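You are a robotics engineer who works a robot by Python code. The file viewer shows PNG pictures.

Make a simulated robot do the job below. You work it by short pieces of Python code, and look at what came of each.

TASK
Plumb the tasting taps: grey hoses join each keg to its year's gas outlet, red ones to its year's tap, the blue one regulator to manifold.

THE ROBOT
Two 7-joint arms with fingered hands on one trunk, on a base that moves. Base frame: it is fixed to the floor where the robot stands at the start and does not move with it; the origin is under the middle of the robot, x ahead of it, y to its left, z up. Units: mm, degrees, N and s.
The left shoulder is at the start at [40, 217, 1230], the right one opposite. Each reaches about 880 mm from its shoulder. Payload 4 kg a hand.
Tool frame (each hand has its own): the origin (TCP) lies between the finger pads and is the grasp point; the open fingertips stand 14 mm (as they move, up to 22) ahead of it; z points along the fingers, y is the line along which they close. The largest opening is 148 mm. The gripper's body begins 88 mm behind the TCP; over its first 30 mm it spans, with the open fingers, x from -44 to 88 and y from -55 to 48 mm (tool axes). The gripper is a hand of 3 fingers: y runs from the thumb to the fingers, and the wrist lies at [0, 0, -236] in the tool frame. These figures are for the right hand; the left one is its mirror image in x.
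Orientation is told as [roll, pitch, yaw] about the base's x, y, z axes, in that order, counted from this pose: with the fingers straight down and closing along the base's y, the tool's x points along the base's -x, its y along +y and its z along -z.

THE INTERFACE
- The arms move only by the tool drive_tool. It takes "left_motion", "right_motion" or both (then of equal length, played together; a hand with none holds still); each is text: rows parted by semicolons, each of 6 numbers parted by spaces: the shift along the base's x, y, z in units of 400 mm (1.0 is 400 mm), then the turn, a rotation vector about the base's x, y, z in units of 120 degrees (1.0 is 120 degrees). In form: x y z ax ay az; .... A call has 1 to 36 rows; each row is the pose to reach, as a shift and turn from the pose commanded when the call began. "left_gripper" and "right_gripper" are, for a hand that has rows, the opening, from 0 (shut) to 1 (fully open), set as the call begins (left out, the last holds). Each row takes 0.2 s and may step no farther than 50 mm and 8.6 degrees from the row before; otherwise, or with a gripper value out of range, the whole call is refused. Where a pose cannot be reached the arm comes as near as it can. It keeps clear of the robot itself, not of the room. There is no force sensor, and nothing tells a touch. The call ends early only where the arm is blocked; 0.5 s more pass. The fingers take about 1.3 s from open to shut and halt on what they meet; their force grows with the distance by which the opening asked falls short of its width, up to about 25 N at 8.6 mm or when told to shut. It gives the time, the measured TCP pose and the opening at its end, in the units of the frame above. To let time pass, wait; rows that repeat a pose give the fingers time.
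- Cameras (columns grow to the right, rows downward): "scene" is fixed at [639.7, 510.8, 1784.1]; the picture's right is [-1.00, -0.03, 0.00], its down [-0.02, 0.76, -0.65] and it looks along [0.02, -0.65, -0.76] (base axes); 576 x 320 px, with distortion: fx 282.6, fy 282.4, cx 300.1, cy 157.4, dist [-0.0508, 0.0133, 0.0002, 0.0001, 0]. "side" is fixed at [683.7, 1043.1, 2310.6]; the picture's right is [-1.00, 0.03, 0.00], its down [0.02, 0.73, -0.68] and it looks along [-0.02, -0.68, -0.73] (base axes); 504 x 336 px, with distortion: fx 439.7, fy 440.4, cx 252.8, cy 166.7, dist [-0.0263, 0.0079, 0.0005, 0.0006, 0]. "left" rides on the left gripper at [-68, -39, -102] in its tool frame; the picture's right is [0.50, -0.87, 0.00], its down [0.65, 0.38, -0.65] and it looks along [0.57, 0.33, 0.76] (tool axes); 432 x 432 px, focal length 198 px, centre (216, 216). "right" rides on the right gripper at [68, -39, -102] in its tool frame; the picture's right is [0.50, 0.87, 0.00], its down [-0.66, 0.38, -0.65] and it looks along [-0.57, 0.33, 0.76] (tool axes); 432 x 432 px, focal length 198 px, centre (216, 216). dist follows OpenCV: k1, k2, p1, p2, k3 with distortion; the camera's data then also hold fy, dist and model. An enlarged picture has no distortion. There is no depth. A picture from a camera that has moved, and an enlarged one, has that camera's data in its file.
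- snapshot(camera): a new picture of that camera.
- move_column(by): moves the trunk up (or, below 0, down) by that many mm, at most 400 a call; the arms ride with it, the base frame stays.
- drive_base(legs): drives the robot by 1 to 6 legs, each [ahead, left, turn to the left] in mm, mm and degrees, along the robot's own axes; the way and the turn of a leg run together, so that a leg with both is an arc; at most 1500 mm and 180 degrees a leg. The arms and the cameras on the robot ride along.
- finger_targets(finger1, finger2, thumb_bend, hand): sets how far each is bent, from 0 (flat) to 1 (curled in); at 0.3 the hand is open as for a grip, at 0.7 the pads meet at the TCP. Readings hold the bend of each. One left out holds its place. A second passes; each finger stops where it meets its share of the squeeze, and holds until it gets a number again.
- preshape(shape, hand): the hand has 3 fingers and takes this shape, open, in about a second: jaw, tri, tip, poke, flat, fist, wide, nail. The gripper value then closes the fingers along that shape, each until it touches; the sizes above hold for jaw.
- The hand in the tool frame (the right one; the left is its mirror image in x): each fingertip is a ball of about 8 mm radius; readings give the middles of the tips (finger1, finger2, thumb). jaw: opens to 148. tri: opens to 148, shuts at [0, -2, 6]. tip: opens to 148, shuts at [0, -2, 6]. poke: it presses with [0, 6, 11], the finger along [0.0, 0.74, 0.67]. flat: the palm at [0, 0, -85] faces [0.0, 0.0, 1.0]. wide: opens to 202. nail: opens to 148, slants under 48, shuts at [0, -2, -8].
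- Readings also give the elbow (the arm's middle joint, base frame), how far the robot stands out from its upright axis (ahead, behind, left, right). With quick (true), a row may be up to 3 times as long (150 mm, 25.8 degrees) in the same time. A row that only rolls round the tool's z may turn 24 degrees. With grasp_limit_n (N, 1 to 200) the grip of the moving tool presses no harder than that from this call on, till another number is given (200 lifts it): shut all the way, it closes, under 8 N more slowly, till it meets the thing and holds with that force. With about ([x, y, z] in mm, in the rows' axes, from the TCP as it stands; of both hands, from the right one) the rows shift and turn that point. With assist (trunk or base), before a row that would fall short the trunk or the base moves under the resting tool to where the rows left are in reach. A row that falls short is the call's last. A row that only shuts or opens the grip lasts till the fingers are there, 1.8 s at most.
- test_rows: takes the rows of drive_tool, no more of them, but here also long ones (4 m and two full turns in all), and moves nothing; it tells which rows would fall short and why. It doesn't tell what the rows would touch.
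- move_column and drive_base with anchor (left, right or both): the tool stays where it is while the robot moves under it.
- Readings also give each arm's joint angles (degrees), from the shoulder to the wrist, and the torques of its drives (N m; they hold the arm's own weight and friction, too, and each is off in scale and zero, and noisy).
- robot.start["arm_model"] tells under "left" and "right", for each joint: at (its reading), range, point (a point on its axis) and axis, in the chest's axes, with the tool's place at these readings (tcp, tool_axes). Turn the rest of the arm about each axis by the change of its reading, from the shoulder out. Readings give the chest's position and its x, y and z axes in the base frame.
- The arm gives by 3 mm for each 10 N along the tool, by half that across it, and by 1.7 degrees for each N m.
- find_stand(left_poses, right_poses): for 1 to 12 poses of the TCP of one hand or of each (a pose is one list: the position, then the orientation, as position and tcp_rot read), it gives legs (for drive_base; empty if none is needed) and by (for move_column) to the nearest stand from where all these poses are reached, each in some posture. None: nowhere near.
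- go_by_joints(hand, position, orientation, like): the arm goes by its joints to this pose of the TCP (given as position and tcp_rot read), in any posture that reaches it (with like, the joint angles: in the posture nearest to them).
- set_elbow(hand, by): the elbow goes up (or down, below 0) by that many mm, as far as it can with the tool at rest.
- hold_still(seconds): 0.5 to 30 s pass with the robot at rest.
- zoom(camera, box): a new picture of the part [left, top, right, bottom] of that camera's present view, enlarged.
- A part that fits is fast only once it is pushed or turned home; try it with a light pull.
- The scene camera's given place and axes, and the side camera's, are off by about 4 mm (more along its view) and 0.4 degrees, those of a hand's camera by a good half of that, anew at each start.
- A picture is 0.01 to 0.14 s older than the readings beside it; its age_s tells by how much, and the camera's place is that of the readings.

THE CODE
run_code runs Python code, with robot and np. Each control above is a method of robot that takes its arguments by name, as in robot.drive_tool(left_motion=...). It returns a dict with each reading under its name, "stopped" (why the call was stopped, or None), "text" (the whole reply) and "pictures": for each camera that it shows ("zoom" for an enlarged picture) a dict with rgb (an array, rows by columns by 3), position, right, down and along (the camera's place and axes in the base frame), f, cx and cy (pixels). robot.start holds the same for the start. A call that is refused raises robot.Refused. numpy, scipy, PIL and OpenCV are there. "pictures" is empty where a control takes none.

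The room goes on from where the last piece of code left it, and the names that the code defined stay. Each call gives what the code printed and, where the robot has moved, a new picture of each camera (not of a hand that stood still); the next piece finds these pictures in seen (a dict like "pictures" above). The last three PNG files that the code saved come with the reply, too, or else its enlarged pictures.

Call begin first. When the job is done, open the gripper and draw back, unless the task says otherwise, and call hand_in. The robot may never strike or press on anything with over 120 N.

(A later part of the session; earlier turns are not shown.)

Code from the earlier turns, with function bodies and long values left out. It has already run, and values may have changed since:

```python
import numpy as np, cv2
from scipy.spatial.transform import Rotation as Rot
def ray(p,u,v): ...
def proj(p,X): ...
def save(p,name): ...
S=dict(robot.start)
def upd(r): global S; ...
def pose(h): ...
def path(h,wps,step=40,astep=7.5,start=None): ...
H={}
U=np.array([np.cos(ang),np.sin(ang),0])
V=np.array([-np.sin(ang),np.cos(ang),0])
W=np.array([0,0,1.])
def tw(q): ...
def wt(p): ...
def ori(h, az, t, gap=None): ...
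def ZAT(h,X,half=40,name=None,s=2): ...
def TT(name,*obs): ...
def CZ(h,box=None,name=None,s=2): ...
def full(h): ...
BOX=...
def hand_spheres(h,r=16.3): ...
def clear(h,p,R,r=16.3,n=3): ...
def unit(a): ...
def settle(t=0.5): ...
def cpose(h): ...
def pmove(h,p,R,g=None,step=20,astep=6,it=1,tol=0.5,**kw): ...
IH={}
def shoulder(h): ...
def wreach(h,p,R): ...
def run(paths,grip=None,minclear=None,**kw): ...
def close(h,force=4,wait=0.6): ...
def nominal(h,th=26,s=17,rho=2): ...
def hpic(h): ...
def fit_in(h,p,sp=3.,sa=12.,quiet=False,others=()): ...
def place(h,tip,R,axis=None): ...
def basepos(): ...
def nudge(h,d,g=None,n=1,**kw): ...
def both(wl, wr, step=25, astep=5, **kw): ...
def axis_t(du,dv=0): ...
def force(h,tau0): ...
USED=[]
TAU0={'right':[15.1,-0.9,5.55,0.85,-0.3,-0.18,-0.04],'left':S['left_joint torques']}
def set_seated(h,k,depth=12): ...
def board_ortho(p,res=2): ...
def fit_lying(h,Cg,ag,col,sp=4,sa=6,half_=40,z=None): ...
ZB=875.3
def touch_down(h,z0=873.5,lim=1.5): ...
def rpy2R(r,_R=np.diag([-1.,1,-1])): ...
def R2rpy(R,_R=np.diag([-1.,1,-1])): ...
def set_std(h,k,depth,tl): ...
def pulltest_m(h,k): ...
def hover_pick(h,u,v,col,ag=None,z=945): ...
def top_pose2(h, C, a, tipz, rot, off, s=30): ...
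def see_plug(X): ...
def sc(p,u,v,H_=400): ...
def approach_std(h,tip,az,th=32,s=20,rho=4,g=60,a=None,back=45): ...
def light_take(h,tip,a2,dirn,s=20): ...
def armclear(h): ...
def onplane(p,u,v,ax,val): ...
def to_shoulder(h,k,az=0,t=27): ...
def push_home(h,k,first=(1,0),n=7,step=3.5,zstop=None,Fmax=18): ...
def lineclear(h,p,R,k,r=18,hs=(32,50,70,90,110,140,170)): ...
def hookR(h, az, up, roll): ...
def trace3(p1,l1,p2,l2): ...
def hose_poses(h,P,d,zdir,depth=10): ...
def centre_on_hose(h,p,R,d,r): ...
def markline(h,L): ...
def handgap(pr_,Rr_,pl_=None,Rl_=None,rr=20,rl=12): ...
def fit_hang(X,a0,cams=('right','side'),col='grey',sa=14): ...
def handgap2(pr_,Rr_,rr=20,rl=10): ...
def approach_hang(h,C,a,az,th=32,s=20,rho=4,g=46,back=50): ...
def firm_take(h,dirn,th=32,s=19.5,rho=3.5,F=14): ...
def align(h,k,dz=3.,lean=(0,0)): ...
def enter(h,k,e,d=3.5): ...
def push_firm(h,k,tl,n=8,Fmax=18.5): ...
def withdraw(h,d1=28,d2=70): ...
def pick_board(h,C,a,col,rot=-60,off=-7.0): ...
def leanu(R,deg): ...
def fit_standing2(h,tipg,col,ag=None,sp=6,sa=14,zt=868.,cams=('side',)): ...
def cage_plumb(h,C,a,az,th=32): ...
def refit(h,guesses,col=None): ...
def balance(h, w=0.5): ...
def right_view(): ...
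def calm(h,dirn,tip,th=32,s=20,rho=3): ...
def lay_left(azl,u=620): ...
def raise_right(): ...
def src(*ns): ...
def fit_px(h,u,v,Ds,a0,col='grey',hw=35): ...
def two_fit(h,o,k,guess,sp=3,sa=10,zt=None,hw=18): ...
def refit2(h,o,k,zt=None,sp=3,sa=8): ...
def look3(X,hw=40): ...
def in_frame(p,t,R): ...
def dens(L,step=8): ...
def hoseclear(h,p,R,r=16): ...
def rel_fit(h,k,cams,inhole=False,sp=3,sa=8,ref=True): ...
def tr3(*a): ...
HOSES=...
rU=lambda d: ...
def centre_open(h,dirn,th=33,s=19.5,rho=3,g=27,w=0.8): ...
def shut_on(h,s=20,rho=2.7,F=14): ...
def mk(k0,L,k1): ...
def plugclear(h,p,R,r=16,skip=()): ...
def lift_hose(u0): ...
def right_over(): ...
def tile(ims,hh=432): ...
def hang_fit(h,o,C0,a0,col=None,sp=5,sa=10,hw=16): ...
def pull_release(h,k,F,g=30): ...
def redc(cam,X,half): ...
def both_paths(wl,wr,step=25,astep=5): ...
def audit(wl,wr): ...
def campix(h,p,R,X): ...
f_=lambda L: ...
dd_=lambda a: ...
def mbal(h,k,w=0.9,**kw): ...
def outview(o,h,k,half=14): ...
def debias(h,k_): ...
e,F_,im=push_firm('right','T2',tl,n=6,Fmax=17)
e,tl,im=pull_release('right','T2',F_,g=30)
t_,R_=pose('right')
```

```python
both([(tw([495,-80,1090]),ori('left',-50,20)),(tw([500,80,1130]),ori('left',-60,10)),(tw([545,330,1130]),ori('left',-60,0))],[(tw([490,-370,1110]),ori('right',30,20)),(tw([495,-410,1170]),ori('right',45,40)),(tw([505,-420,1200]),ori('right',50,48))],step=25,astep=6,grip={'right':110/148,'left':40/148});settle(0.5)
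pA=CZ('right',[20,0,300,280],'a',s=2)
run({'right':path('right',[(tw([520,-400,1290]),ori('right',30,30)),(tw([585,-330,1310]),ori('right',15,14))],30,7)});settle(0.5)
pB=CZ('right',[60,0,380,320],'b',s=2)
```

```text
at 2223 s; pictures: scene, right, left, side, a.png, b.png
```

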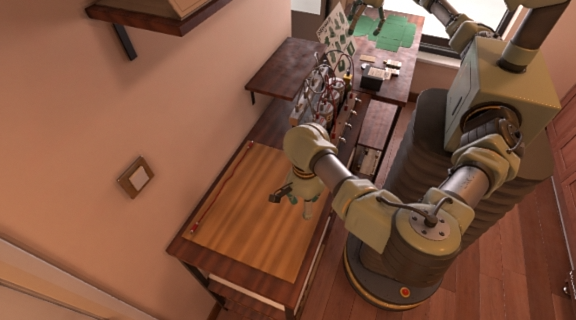

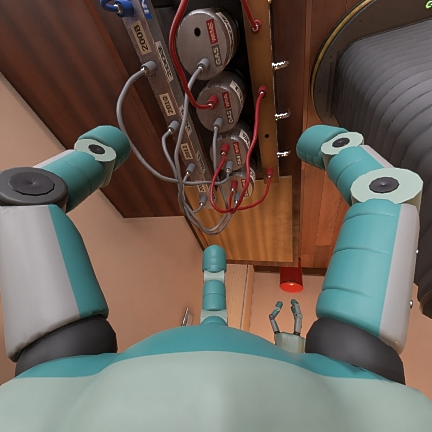

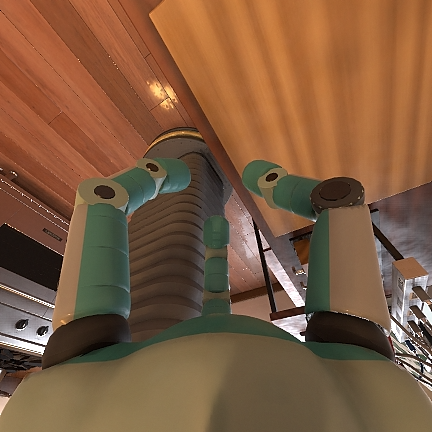

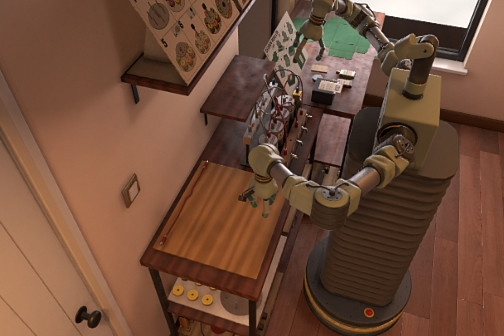

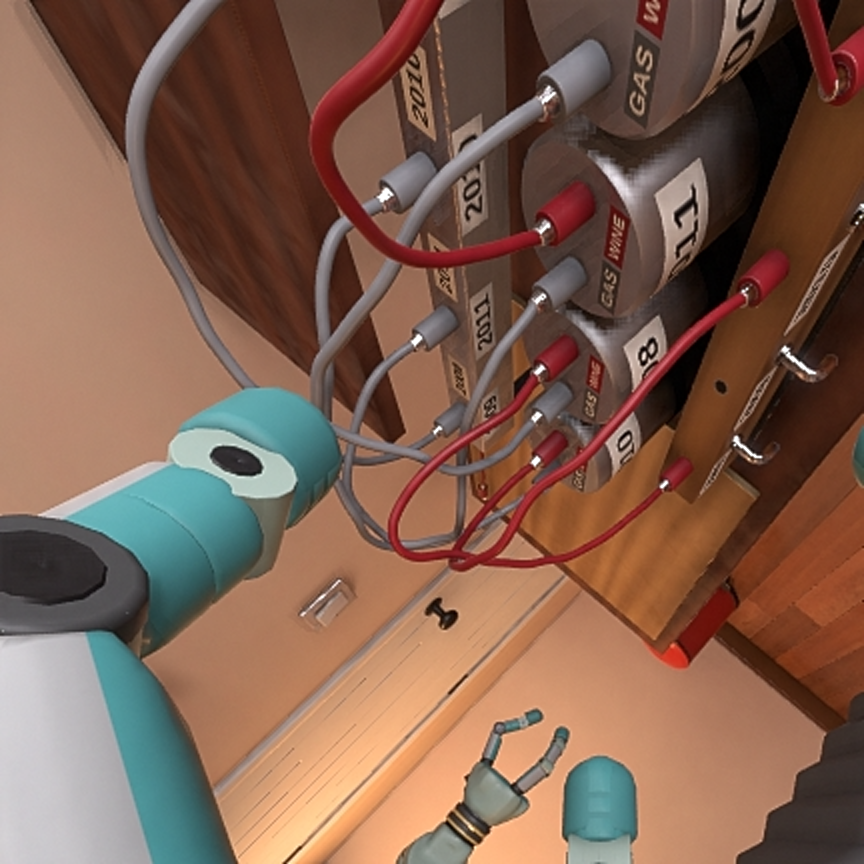

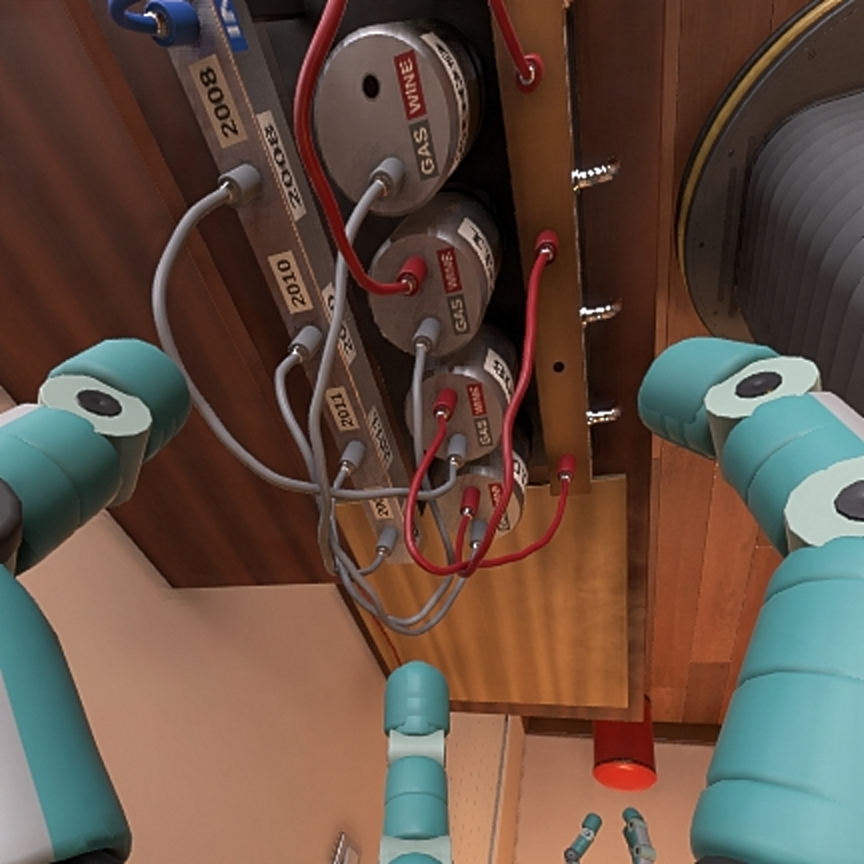

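```python
LRA=tr3(pA,[(720,318),(670,358),(635,400),(590,455),(530,497),(505,540),(470,563),(462,540),(490,500)],pB,[(545,255),(535,290),(528,370),(510,420),(508,490),(490,540),(470,573),(460,555),(467,515)])
LRB=tr3(pA,[(520,398),(470,437),(425,475),(395,525),(410,553),(455,555),(520,563),(580,548),(630,515)],pB,[(443,412),(438,440),(420,475),(410,530),(422,563),(455,570),(500,560),(545,540),(560,510),(565,478)])
LRC=tr3(pA,[(480,252),(430,260),(380,240),(340,195),(320,135),(340,95),(390,55),(425,5)],pB,[(408,283),(380,288),(355,268),(335,220),(308,150),(305,95),(322,40),(335,5)])
```

```text
[ 578. -301. 1005.] 0.7 0 | [ 575. -314. 1053.] 0.2 0 | [ 570. -323. 1087.] 1.3 0 | [ 587. -265. 1087.] 0.8 40 | [ 594. -259. 1123.] 0.0 57 | [ 603. -212. 1134.] 0.0 81 | [ 615. -192. 1153.] 0.1 99 | [ 643. -156. 1135.] 0.0 133 | [ 642. -174. 1107.] 0.5 159 | 
[ 649. -238. 1072.] 1.4 0 | [ 634. -265. 1122.] 0.6 0 | [ 649. -240. 1145.] 0.1 38 | [ 658. -203. 1167.] 0.0 69 | [ 647. -187. 1171.] 0.2 90 | [ 636. -163. 1147.] 0.2 106 | [ 607. -146. 1118.] 0.2 128 | [ 590. -125. 1072.] 0.1 146 | [ 587.  -96. 1010.] 0.2 160 | 
[ 662. -324. 1080.] 0.1 16 | [ 660. -339. 1108.] 0.1 32 | [ 657. -363. 1131.] 0.0 54 | [ 653. -388. 1143.] 0.2 73 | [ 647. -409. 1148.] 0.0 97 | [ 651. -411. 1136.] 0.1 100 | [ 632. -429. 1133.] 0.5 137 | [ 636. -431. 1116.] 0.7 138 |
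at 2223 s; pictures: none, as the robot has not moved
```

```python
f_=lambda L:[tw(x) for x in L]
HOSES['RA']=mk('T2',f_([(582,-285,1030),(587,-262,1085),(594,-245,1115),(603,-212,1134),(615,-185,1153),(630,-165,1155),(643,-150,1130),(655,-130,1085)]),'K0w')
HOSES['RB']=mk('K1w',f_([(657,-222,1080),(655,-225,1130),(656,-203,1167),(647,-187,1171),(632,-165,1147),(607,-146,1118),(590,-125,1072),(583,-106,1010)]),'T0')
HOSES['RC']=dens([H['K2w'],H['K2w']+W*38]+f_([(662,-324,1080),(660,-339,1108),(657,-363,1131),(653,-388,1143),(645,-412,1142),(632,-429,1128),(608,-453,1106),(604,-453,1083),(597,-448,1054),(592,-435,1030),(586,-412,1004)])+[H['T3']+W*34,H['T3']])
for h_,k_ in [('left','T1'),('right','K3w')]:
  for th_ in (10,18):
    sv_=IH[h_];IH[h_]=nominal(h_,th_,18,2)
    for az_ in (-45,-30,-15,0,15,30,45,60):
        p_,R_=place(h_,H[k_]-W*12,ori(h_,az_,th_),axis_t(0))
        hc=hoseclear(h_,p_,R_)
        print(h_,k_,th_,az_,clear(h_,p_,R_,n=2),plugclear(h_,p_,R_),{k:v for k,v in hc.items() if v<15},round(wreach(h_,p_,R_)))
    IH[h_]=sv_
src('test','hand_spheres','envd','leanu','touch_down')
```

```text
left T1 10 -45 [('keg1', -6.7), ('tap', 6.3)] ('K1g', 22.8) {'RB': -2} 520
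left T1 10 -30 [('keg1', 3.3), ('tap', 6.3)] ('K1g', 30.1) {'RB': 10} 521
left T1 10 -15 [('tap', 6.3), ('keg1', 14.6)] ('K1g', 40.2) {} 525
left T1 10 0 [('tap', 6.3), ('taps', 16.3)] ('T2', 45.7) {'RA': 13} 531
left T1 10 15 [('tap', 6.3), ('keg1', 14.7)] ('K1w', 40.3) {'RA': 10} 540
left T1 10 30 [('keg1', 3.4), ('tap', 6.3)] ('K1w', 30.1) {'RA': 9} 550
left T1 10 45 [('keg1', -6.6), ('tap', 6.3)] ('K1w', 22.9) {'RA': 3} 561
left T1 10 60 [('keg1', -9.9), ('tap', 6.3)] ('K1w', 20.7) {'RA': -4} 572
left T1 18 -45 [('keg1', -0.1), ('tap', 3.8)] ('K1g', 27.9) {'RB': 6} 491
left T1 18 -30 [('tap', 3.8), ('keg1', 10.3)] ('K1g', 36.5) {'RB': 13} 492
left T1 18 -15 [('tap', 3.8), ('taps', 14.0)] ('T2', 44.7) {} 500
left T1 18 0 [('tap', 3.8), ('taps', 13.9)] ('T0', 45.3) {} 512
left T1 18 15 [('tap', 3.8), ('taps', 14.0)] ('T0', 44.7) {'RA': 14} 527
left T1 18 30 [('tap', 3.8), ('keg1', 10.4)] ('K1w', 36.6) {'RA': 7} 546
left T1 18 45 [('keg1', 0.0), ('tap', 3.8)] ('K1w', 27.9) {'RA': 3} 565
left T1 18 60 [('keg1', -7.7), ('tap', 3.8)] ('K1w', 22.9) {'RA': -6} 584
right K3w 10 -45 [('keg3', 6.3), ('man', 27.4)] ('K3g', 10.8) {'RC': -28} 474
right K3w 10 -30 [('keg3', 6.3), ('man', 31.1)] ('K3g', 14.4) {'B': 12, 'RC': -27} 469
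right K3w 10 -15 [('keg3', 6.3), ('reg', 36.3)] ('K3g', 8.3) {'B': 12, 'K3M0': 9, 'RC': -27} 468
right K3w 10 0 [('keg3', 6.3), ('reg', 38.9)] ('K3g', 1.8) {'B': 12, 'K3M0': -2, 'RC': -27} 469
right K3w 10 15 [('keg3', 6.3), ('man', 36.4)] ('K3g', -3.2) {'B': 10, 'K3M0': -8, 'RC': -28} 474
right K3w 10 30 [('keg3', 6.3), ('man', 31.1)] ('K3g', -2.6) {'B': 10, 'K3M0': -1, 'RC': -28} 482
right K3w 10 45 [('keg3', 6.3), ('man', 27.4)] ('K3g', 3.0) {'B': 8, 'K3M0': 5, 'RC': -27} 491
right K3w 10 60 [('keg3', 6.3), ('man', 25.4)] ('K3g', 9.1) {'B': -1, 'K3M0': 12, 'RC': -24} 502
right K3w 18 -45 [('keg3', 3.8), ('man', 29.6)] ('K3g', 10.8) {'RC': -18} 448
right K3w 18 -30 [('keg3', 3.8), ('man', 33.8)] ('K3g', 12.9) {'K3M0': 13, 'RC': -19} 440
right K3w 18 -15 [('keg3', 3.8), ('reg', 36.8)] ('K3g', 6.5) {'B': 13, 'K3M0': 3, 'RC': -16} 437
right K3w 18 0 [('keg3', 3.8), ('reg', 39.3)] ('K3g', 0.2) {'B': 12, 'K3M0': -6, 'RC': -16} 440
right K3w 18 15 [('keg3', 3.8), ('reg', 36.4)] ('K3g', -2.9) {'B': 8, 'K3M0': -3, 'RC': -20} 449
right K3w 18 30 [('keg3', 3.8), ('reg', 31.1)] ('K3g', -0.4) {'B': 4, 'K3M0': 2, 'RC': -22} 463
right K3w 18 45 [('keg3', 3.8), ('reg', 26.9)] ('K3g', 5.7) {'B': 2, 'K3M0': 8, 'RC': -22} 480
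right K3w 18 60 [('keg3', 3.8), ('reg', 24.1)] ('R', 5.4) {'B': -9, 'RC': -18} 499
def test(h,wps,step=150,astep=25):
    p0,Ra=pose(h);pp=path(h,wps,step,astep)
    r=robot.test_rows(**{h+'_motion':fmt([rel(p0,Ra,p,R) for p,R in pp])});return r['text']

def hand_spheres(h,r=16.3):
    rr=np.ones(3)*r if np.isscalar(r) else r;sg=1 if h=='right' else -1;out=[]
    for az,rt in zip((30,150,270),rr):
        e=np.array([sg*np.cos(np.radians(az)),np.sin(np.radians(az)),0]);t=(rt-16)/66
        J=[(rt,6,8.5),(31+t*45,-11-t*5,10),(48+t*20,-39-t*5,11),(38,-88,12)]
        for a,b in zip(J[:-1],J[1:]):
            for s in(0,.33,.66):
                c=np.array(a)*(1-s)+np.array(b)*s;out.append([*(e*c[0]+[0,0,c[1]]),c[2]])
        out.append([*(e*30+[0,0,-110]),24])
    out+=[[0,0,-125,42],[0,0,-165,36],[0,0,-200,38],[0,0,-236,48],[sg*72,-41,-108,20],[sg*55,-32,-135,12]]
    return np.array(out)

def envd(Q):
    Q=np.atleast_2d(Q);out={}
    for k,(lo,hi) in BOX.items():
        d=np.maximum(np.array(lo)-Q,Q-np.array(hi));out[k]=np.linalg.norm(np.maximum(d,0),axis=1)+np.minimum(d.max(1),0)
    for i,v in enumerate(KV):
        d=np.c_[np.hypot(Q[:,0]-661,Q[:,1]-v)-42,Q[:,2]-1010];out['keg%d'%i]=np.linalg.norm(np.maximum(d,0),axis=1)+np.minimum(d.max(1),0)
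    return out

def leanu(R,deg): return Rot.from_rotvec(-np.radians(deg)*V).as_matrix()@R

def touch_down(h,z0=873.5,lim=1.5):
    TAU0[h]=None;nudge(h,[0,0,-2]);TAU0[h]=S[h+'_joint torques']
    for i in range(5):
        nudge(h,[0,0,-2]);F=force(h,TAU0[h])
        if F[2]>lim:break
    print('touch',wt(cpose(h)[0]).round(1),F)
at 2223 s; pictures: none, as the robot has not moved
```

```python
run({'right':path('right',[(tw([500,-400,1280]),ori('right',35,14)),(tw([462,-415,1200]),ori('right',50,14))],30,7)},grip={'right':48/148})
run({'left':path('left',[(tw([540,395,1130]),None)],30,7)})
r_=upd(robot.drive_base(legs=[[60,25,0]]));print(r_['stopped'],basepos())
r_=upd(robot.drive_base(legs=[[0,0,-30],[-66,121,0]]));print(r_['stopped'],basepos())
upd(robot.preshape(shape='nail',hand='left'))
Cg=tw([905,450,ZB]);p_,R_=top_pose2('left',Cg,V,960,0,0);p_=p_-75*U
run({'left':path('left',[(p_+W*60,R_),(p_,R_)],35,7)},grip={'left':34/148});settle(0.5)
fL=full('left');print(proj(fL,Cg),BOX['wall'],wt(shoulder('left')).round())
```

```text
None (array([188.41106603, -28.91159277]), -19.3)
None (array([193.23310008, 103.40434726]), -49.7)
[283.66415338  73.03163633] ([972, -2000, 0], [1100, 2000, 2500]) [ 334.  275. 1335.]
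at 2236 s; pictures: scene, right, left, side
```

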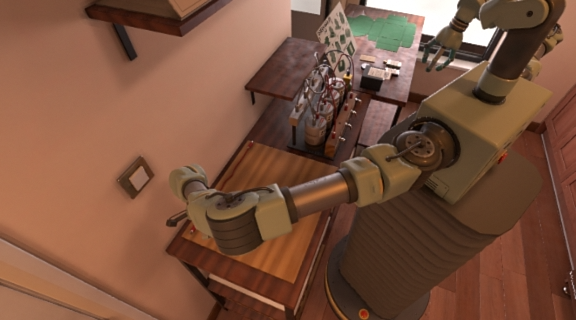

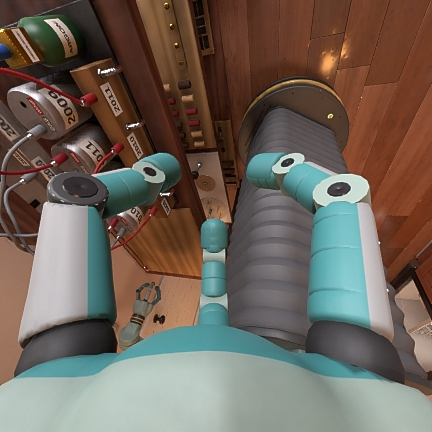

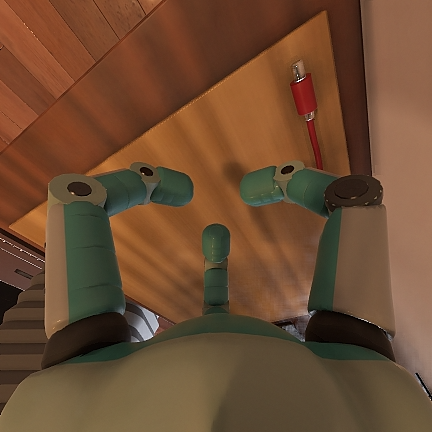

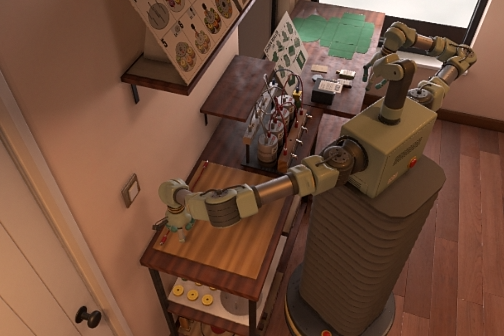

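```python
def onplz(p,u,v,z):
    o,d=ray(p,u,v);return o+d*(z-o[2])/d[2]
Cg=onplz(fL,300,79,ZB);Cb=onplz(fL,306,110,ZB);print(wt(Cg).round(1),wt(Cb).round(1))
C_,a_,im=fit_lying('left',Cg,unit(Cg-Cb),'red',sp=5,sa=10);save(im,'a')
for nm_,px_,z_ in (('board corner',(326,11),867.5),('board edge',(350,170),867.5),('table edge',(360,5),861.5),('table edge',(371,170),861.5),('hose',(312,130),871),('hose',(320,165),871)):print(nm_,wt(onplz(fL,*px_,z_)).round(1))
for ln_ in (0,5,8,12):
    p_,R_=top_pose2('left',C_,a_,875,60,-7,s=31.5);R_=leanu(R_,-ln_) if False else Rot.from_rotvec(-np.radians(ln_)*V).as_matrix()@R_
    print(ln_,wt(p_).round(),wt(p_-236*R_[:,2]).round(),round(wreach('left',p_,R_)),clear('left',p_,R_,r=24,n=3))
```

```text
[915.1 439.8 875.3] [913.9 414.8 875.3]
lying [915.3 439.6 874.5] [0.01  1.    0.004] (51.4, [69])
board corner [942.9 468.1 867.5]
board edge [943.4 327.  867.5]
table edge [966.7 458.5 861.5]
table edge [966.3 310.1 861.5]
hose [915.7 392.9 871. ]
hose [915.1 352.1 871. ]
0 [922. 408. 875.] [ 922.  408. 1111.] 643 [('board', -5.5), ('table', 0.5), ('wall', 2.0)]
5 [922. 408. 875.] [ 901.  408. 1110.] 625 [('board', -7.6), ('table', -1.6), ('wall', 16.9)]
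8 [922. 408. 875.] [ 889.  408. 1109.] 614 [('board', -8.8), ('table', -2.8), ('wall', 19.1)]
12 [922. 408. 875.] [ 873.  408. 1106.] 601 [('board', -10.4), ('table', -4.4), ('wall', 22.1)]
at 2236 s; pictures: a.png
```

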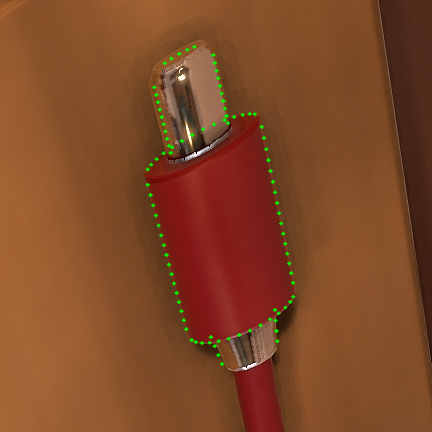

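```python
p_,R_=top_pose2('left',tw([835,440,ZB]),V,960,60,-7,s=31.5);R_=leanu(R_,4)
upd(robot.move_column(by=-70))
run({'left':path('left',[(p_,R_)],30,7)});settle(0.5);tL,RL=pose('left');print(wt(tL).round(),wt(shoulder('left')).round(),S['left_joint angles'],wt(pose('right')[0]).round())
ims=[]
for cam_,hf_ in (('scene',45),('side',38)):
    q=ZAT(cam_,tL-150*RL[:,2],hf_,None,s=2);im=q['rgb'].copy()
    for sp_ in hand_spheres('left',24):
        X=tL+RL@sp_[:3];u=proj(q,X);cv2.circle(im,(int(u[0]),int(u[1])),int(sp_[3]*q['f']/((X-q['position'])@q['along'])),(0,255,0),1)
    ims.append(im)
save(ims[0],'a');save(ims[1],'b')
```

```text
[844. 407. 959.] [ 335.  275. 1266.] [100.4, 80.5, -115.9, 87.0, -114.5, 84.4, 72.0] [ 297. -370. 1131.]
at 2241 s; pictures: scene, right, left, side, a.png, b.png
```

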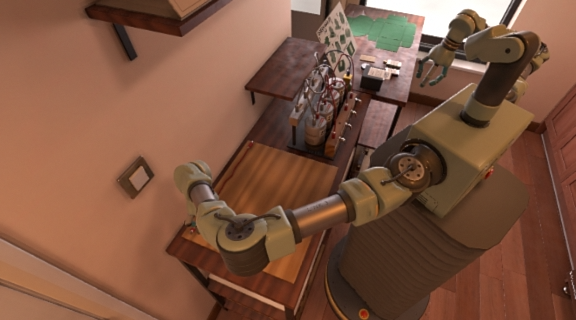

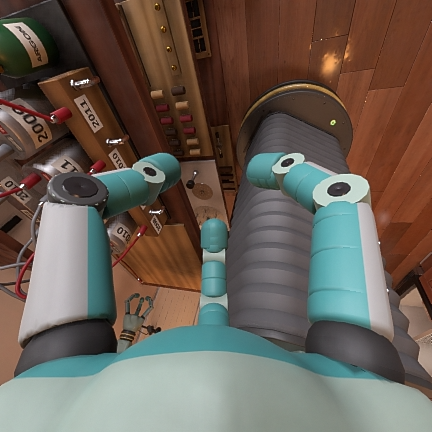

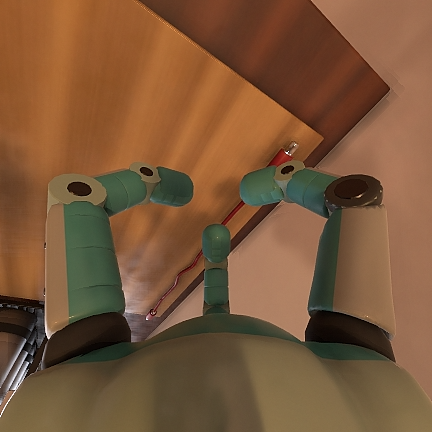

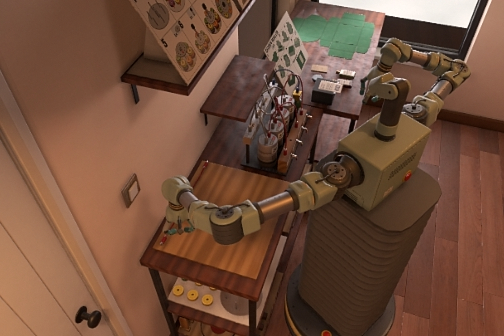

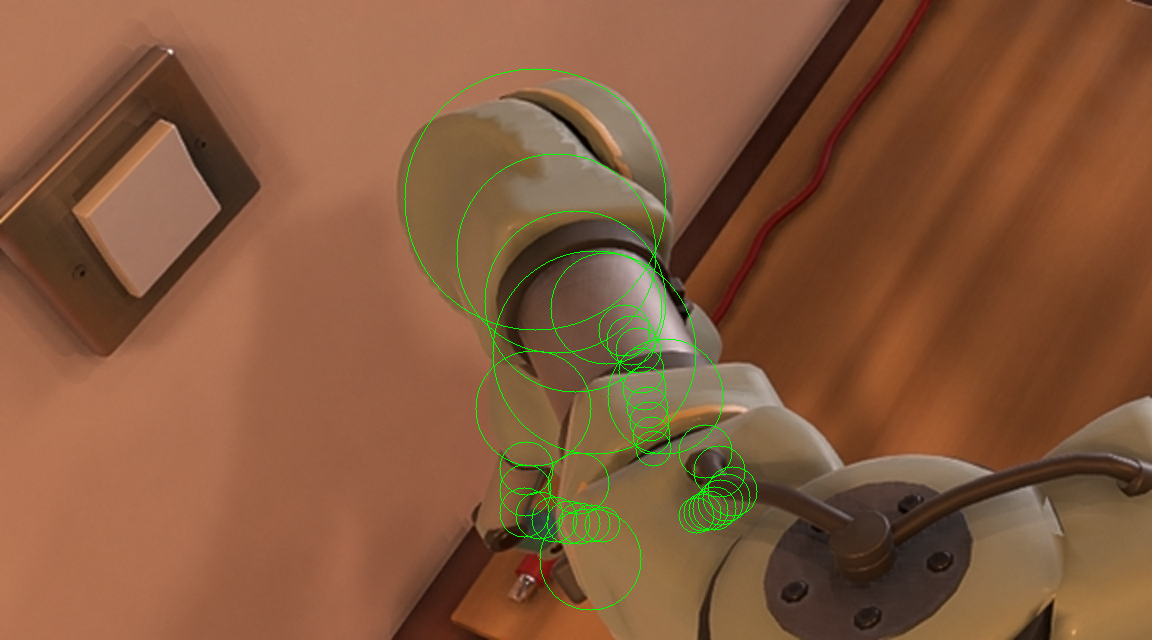

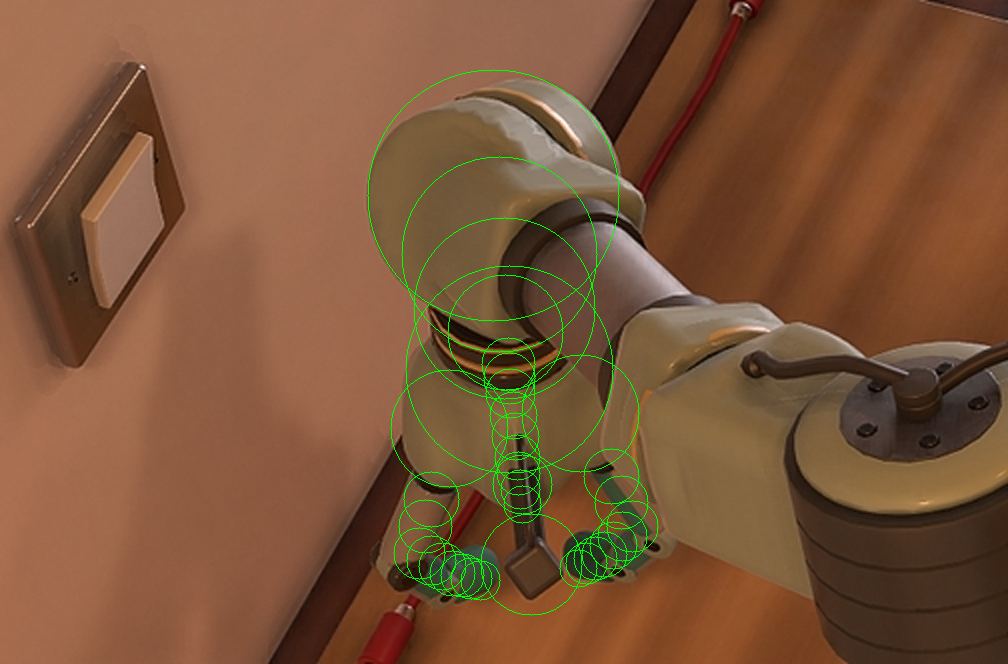

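```python
p_,R_=top_pose2('left',C_,a_,876.5,60,-5.5,s=31.5);R_=leanu(R_,4);print(wt(p_).round(1),round(wreach('left',p_,R_)))
run({'left':path('left',[(p_+W*55-25*U,R_)],20,7)},grip={'left':30/148});settle(0.5)
C_,a_,im1=fit_lying('left',C_,a_,'red',sp=2,sa=4)
p_,R_=top_pose2('left',C_,a_,876.5,60,-5.5,s=31.5);R_=leanu(R_,4)
TAU0['left']=S['left_joint torques'];pmove('left',p_+W*22,R_,step=8,it=0);print(wt(cpose('left')[0]).round(1),force('left',TAU0['left']))
save(im1,'a');ZAT('side',p_+W*80,38,'b',s=2)
```

```text
[920.5 408.1 876.5] 604
lying [914.7 438.8 874.8] [-0.004  1.     0.005] (51.2, [56])
[921.  406.6 898.8] [ 1.1 -2.  -3.2]
at 2244 s; pictures: scene, left, side, a.png, b.png
```

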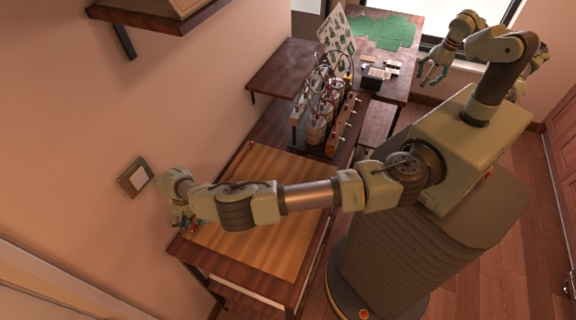

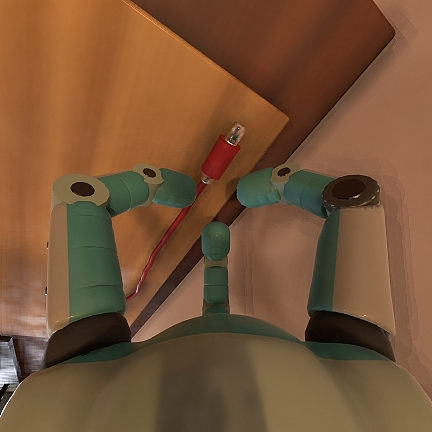

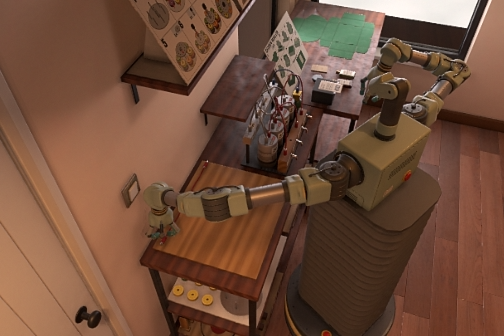

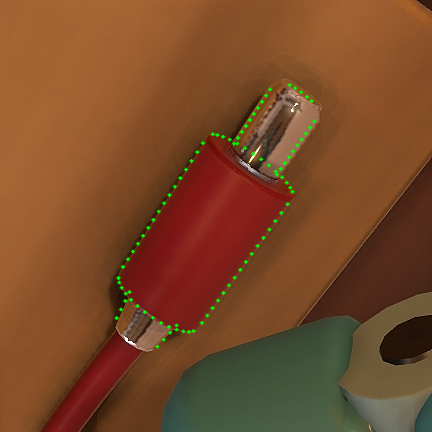

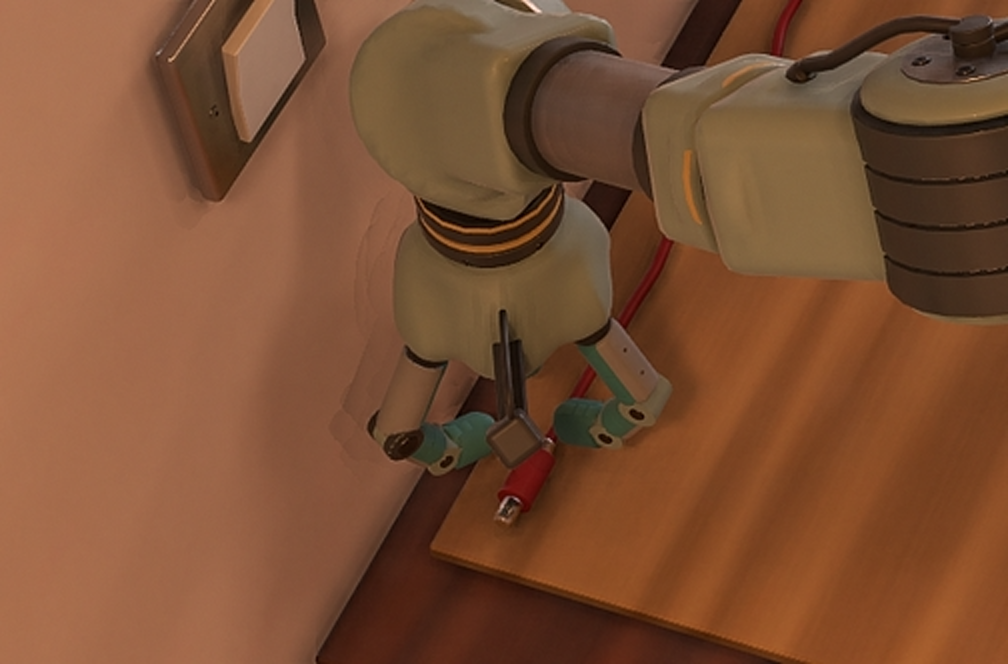

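```python
print(pmove('left',p_,R_,step=10));touch_down('left',lim=2.5);im2=CZ('left',[130,110,300,280],None,s=1)['rgb']
close('left',7,0.5);nudge('left',tw([-12,0,30]),n=4);settle(0.5);print(S['left_fingertips'])
im3=CZ('left',[130,110,300,280],None,s=1)['rgb'];save(np.hstack([im2,im3]),'a')
```

```text
(np.float64(1.2956099297186103), np.float64(0.08265136312480657), None)
touch [920.8 406.6 868.8] [-2.1  0.2  5.3]
gap 11.6 [[-12.6, 5.5, -9.0], [8.4, 3.4, -7.6], [-0.1, -17.2, -7.9]]
[[-12.2, 4.8, -8.4], [6.7, 3.3, -5.9], [-0.3, -14.2, -8.3]]
at 2253 s; pictures: scene, left, side, a.png
```

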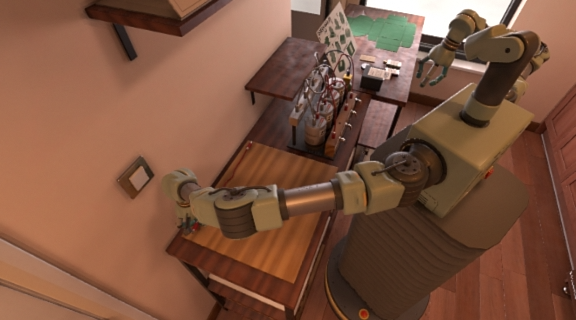

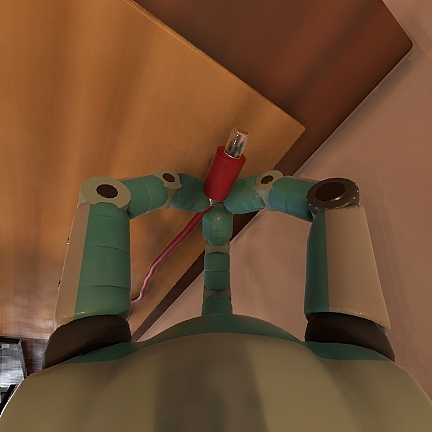

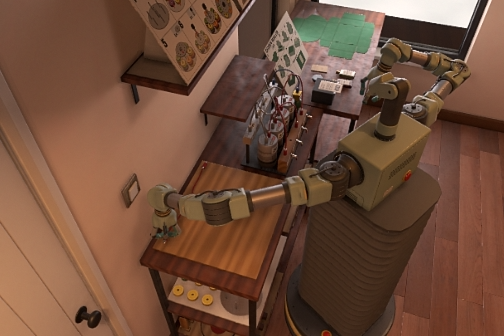

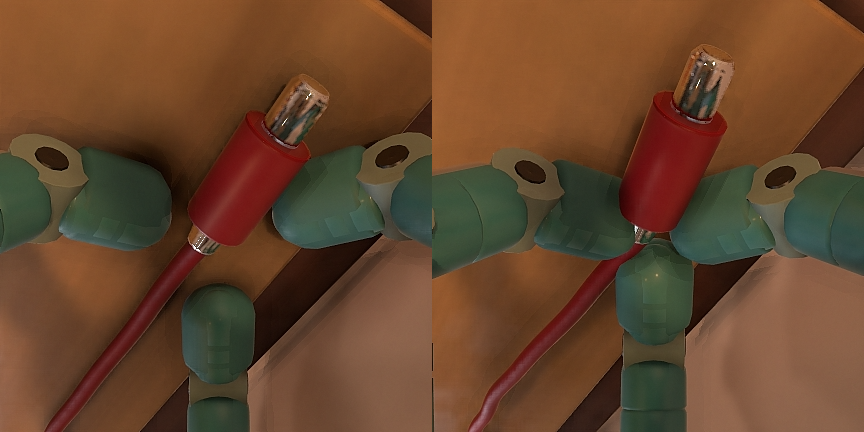

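```python
run({'left':path('left',[(tw([850,405,915]),None),(tw([780,400,935]),None),(tw([715,400,965]),None)],14,6)})
im1=CZ('left',[130,100,310,280],None,s=1)['rgb']
r_=upd(robot.move_column(by=55,anchor='left'));print(r_['stopped'],wt(pose('right')[0]).round())
r_=upd(robot.drive_base(legs=[[66,-123,0],[0,0,30.0]],anchor='left'));print(r_['stopped'],basepos())
im2=CZ('left',[130,100,310,280],None,s=1)['rgb'];save(np.hstack([im1,im2]),'a')
print(wt(pose('left')[0]).round(),wt(pose('right')[0]).round(),S['left_joint angles'],S['left_fingertips'])
```

```text
None [ 297. -371. 1187.]
None (array([188.01061421, -33.63701744]), -20.0)
[716. 399. 965.] [ 515. -394. 1185.] [93.1, 56.5, -118.6, 82.4, -106.4, 71.5, 65.7] [[-12.2, 4.8, -8.4], [6.7, 3.3, -5.9], [-0.3, -14.2, -8.3]]
at 2266 s; pictures: scene, right, left, side, a.png
```

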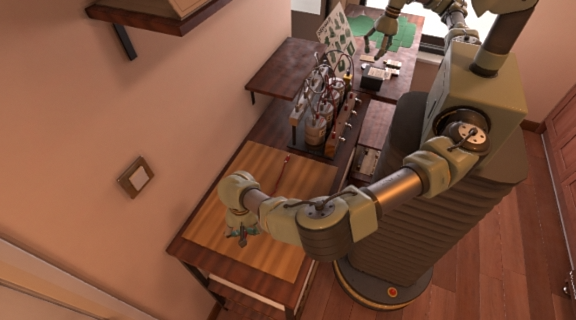

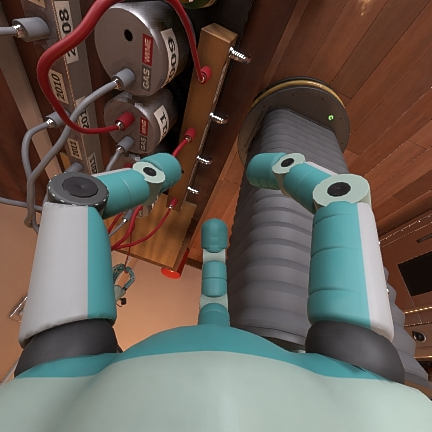

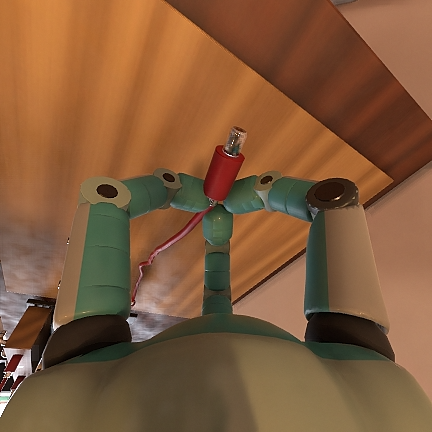

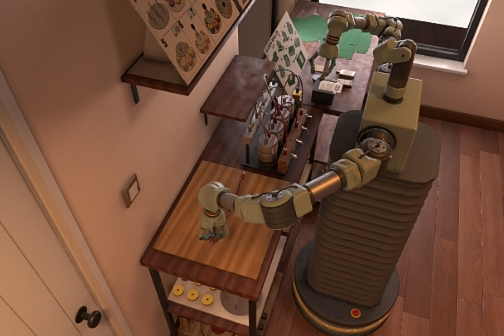

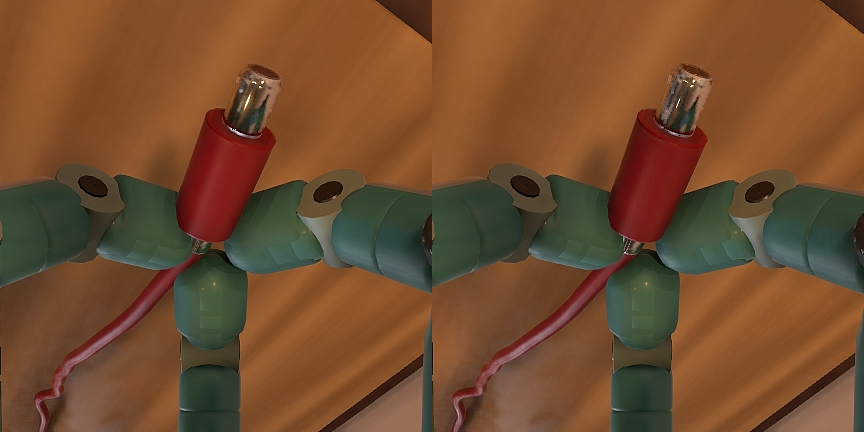

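```python
lift_hose(715);right_over();settle(8)
fR=full('right');fL=full('left');fS=full('scene');print(S['left_fingertips'])
```

```text
hose clearance 71 gap 246
[[-12.4, 4.9, -7.8], [6.7, 3.3, -5.9], [0.4, -12.9, -9.6]]
at 2287 s; pictures: scene, right, left, side
```

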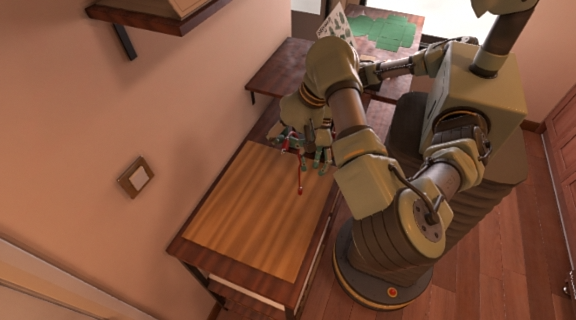

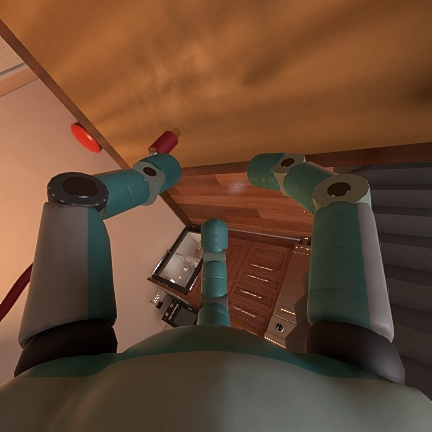

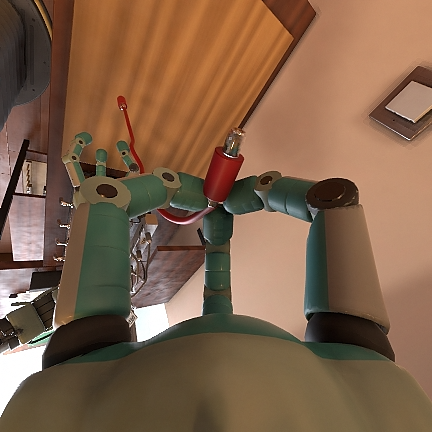

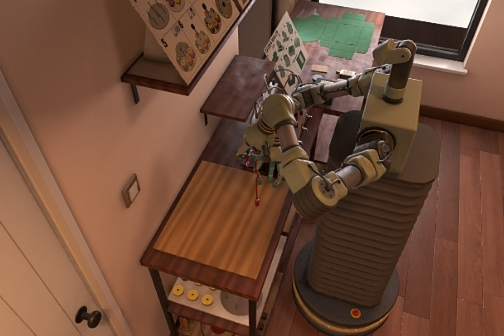

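```python
X_=TT('plug',(fR,165,144),(fL,121,102),(fS,300,191))
C_,a_,im0=hang_fit('right','side',X_-13*W,-W,hw=12)
dirn,im=approach_hang('right',C_,a_,95,th=33,s=20,rho=3,g=50,back=35)
im2=centre_open('right',dirn,s=20,w=1.0);save(np.hstack([im0[:,:432],im,im2]),'a')
```

```text
plug [608.3 195.7 951.5] [0.4, 2.3, 2.1]
(48.9, [26, 16]) [608.2 195.5 940.9] [-0.04 -0.03 -1.  ] right theta 33.2 side -2.2 s [36.8 60.9 63.9] d [105.7  84.4  62.3] rho 90.3 lat 30.1 tip [-10.4 -35.7 103. ]
(50.5, [58]) right theta 32.9 side 2.6 s [-3.3 24.8 22.3] d [32.  31.2 29.9] rho 6.0 lat 0.5 tip [ 9.8  3.5 31.1]
(48.7, [58]) right theta 33.0 side 2.9 s [ 4.8 23.  21.1] d [22.6 22.  17.5] rho 6.6 lat 2.6 tip [11.2  1.6 32.3]
at 2294 s; pictures: scene, right, side, a.png
```

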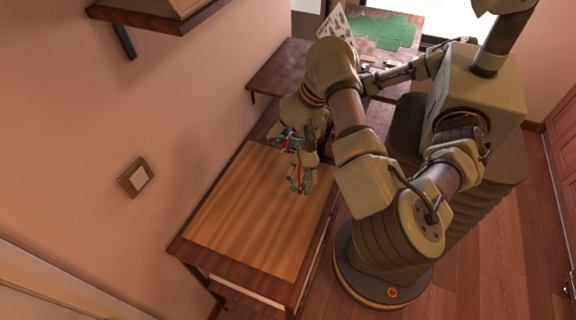

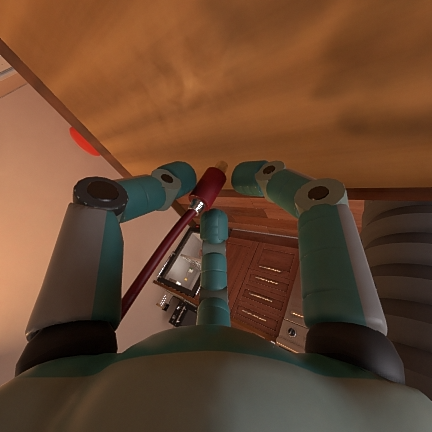

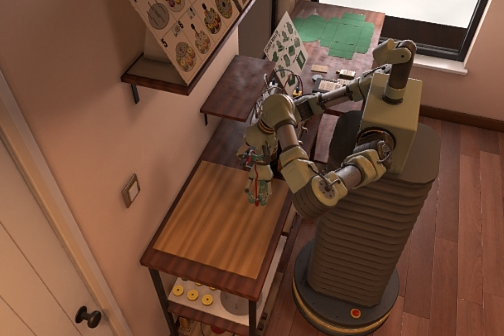

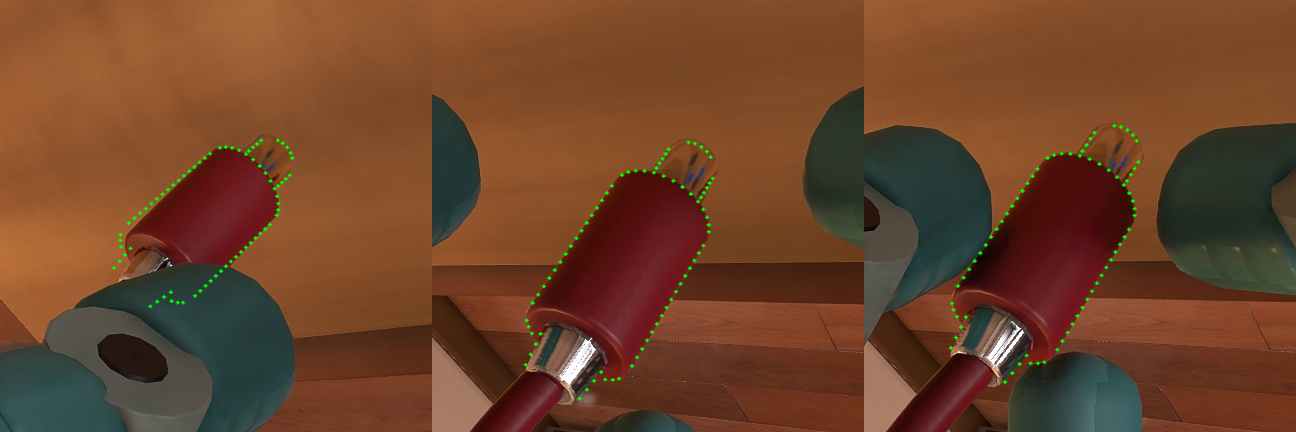

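```python
i0=centre_open('right',dirn,s=20.3,w=0.6)
Ct,at=IH['right'];X_=Ct+(6-Ct[2])/at[2]*at
if np.hypot(X_[0],X_[1])<8:
    im=shut_on('right',s=20.3,F=14);i0=np.hstack([i0,im])
save(i0,'a')
```

```text
(48.0, [59]) right theta 32.1 side 2.4 s [ 5.1 22.7 21.2] d [19.3 20.9 20.4] rho 2.9 lat 0.6 tip [12.   4.8 30.9]
corr [ 0.6  0.2 -0.3]
gap 10.9 [[13.0, 7.6, 6.5], [-13.6, 8.6, 5.9], [0.1, -13.0, 6.7]]
(28.9, [24]) right theta 21.8 side 4.0 s [11.3 21.2 18.2] d [15.7 12.2 15.1] rho 1.8 lat -3.1 tip [ 7.6  5.5 34. ]
gap 11.1 [[12.3, 7.0, 5.3], [-11.9, 8.1, 6.2], [0.7, -12.5, 6.4]]
(28.6, [24]) right theta 21.1 side 4.7 s [12.6 20.2 17.8] d [15.8 10.  15.2] rho 2.2 lat -3.6 tip [ 6.9  5.3 34. ]
at 2298 s; pictures: scene, right, side, a.png
```

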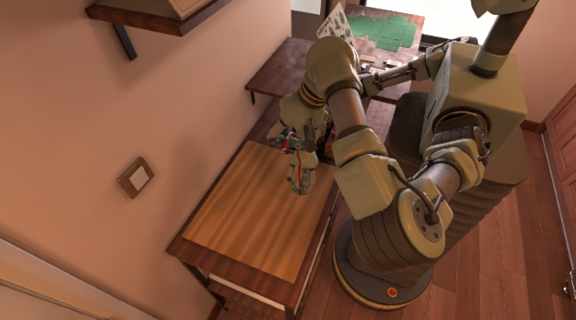

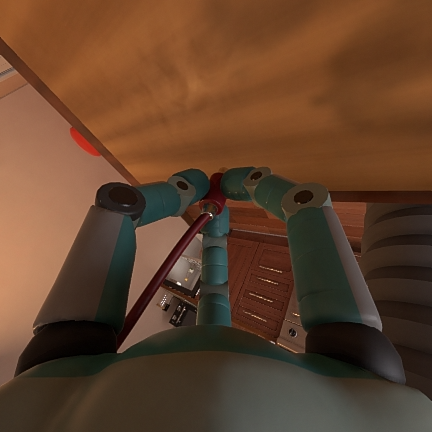

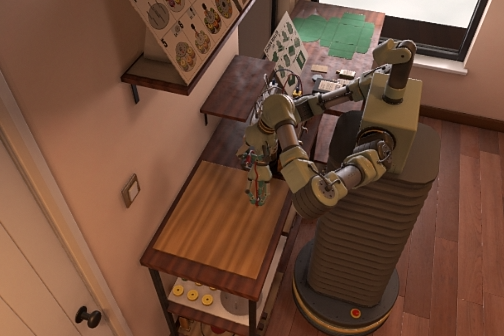

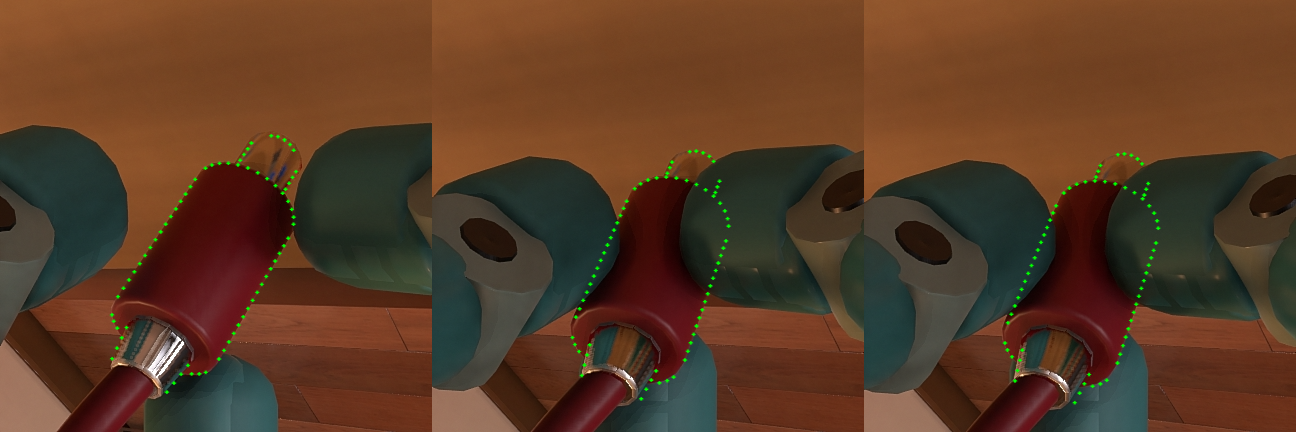

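```python
im0=lay_left(-5)
both([(tw([615,455,1020]),ori('left',-88,32)),(tw([615,420,1000]),ori('left',-88,32))],[(tw([605,145,1120]),ori('right',84,16)),(tw([600,140,1180]),ori('right',84,14))],step=9,astep=7,grip={'left':52/148})
settle(2.5)
im1=fit_in('right',hpic('right'),2,8);save(np.hstack([im0,im1]),'b')
fR=full('right');fL=full('left');fS=full('scene')
```

```text
(34.4, [22]) right theta 12.2 side 4.4 s [13.9 17.9 16.9] d [14.5 11.7 14.5] rho 0.5 lat -2.6 tip [ 4.5  3.1 33.3]
at 2319 s; pictures: scene, right, left, side, b.png
```

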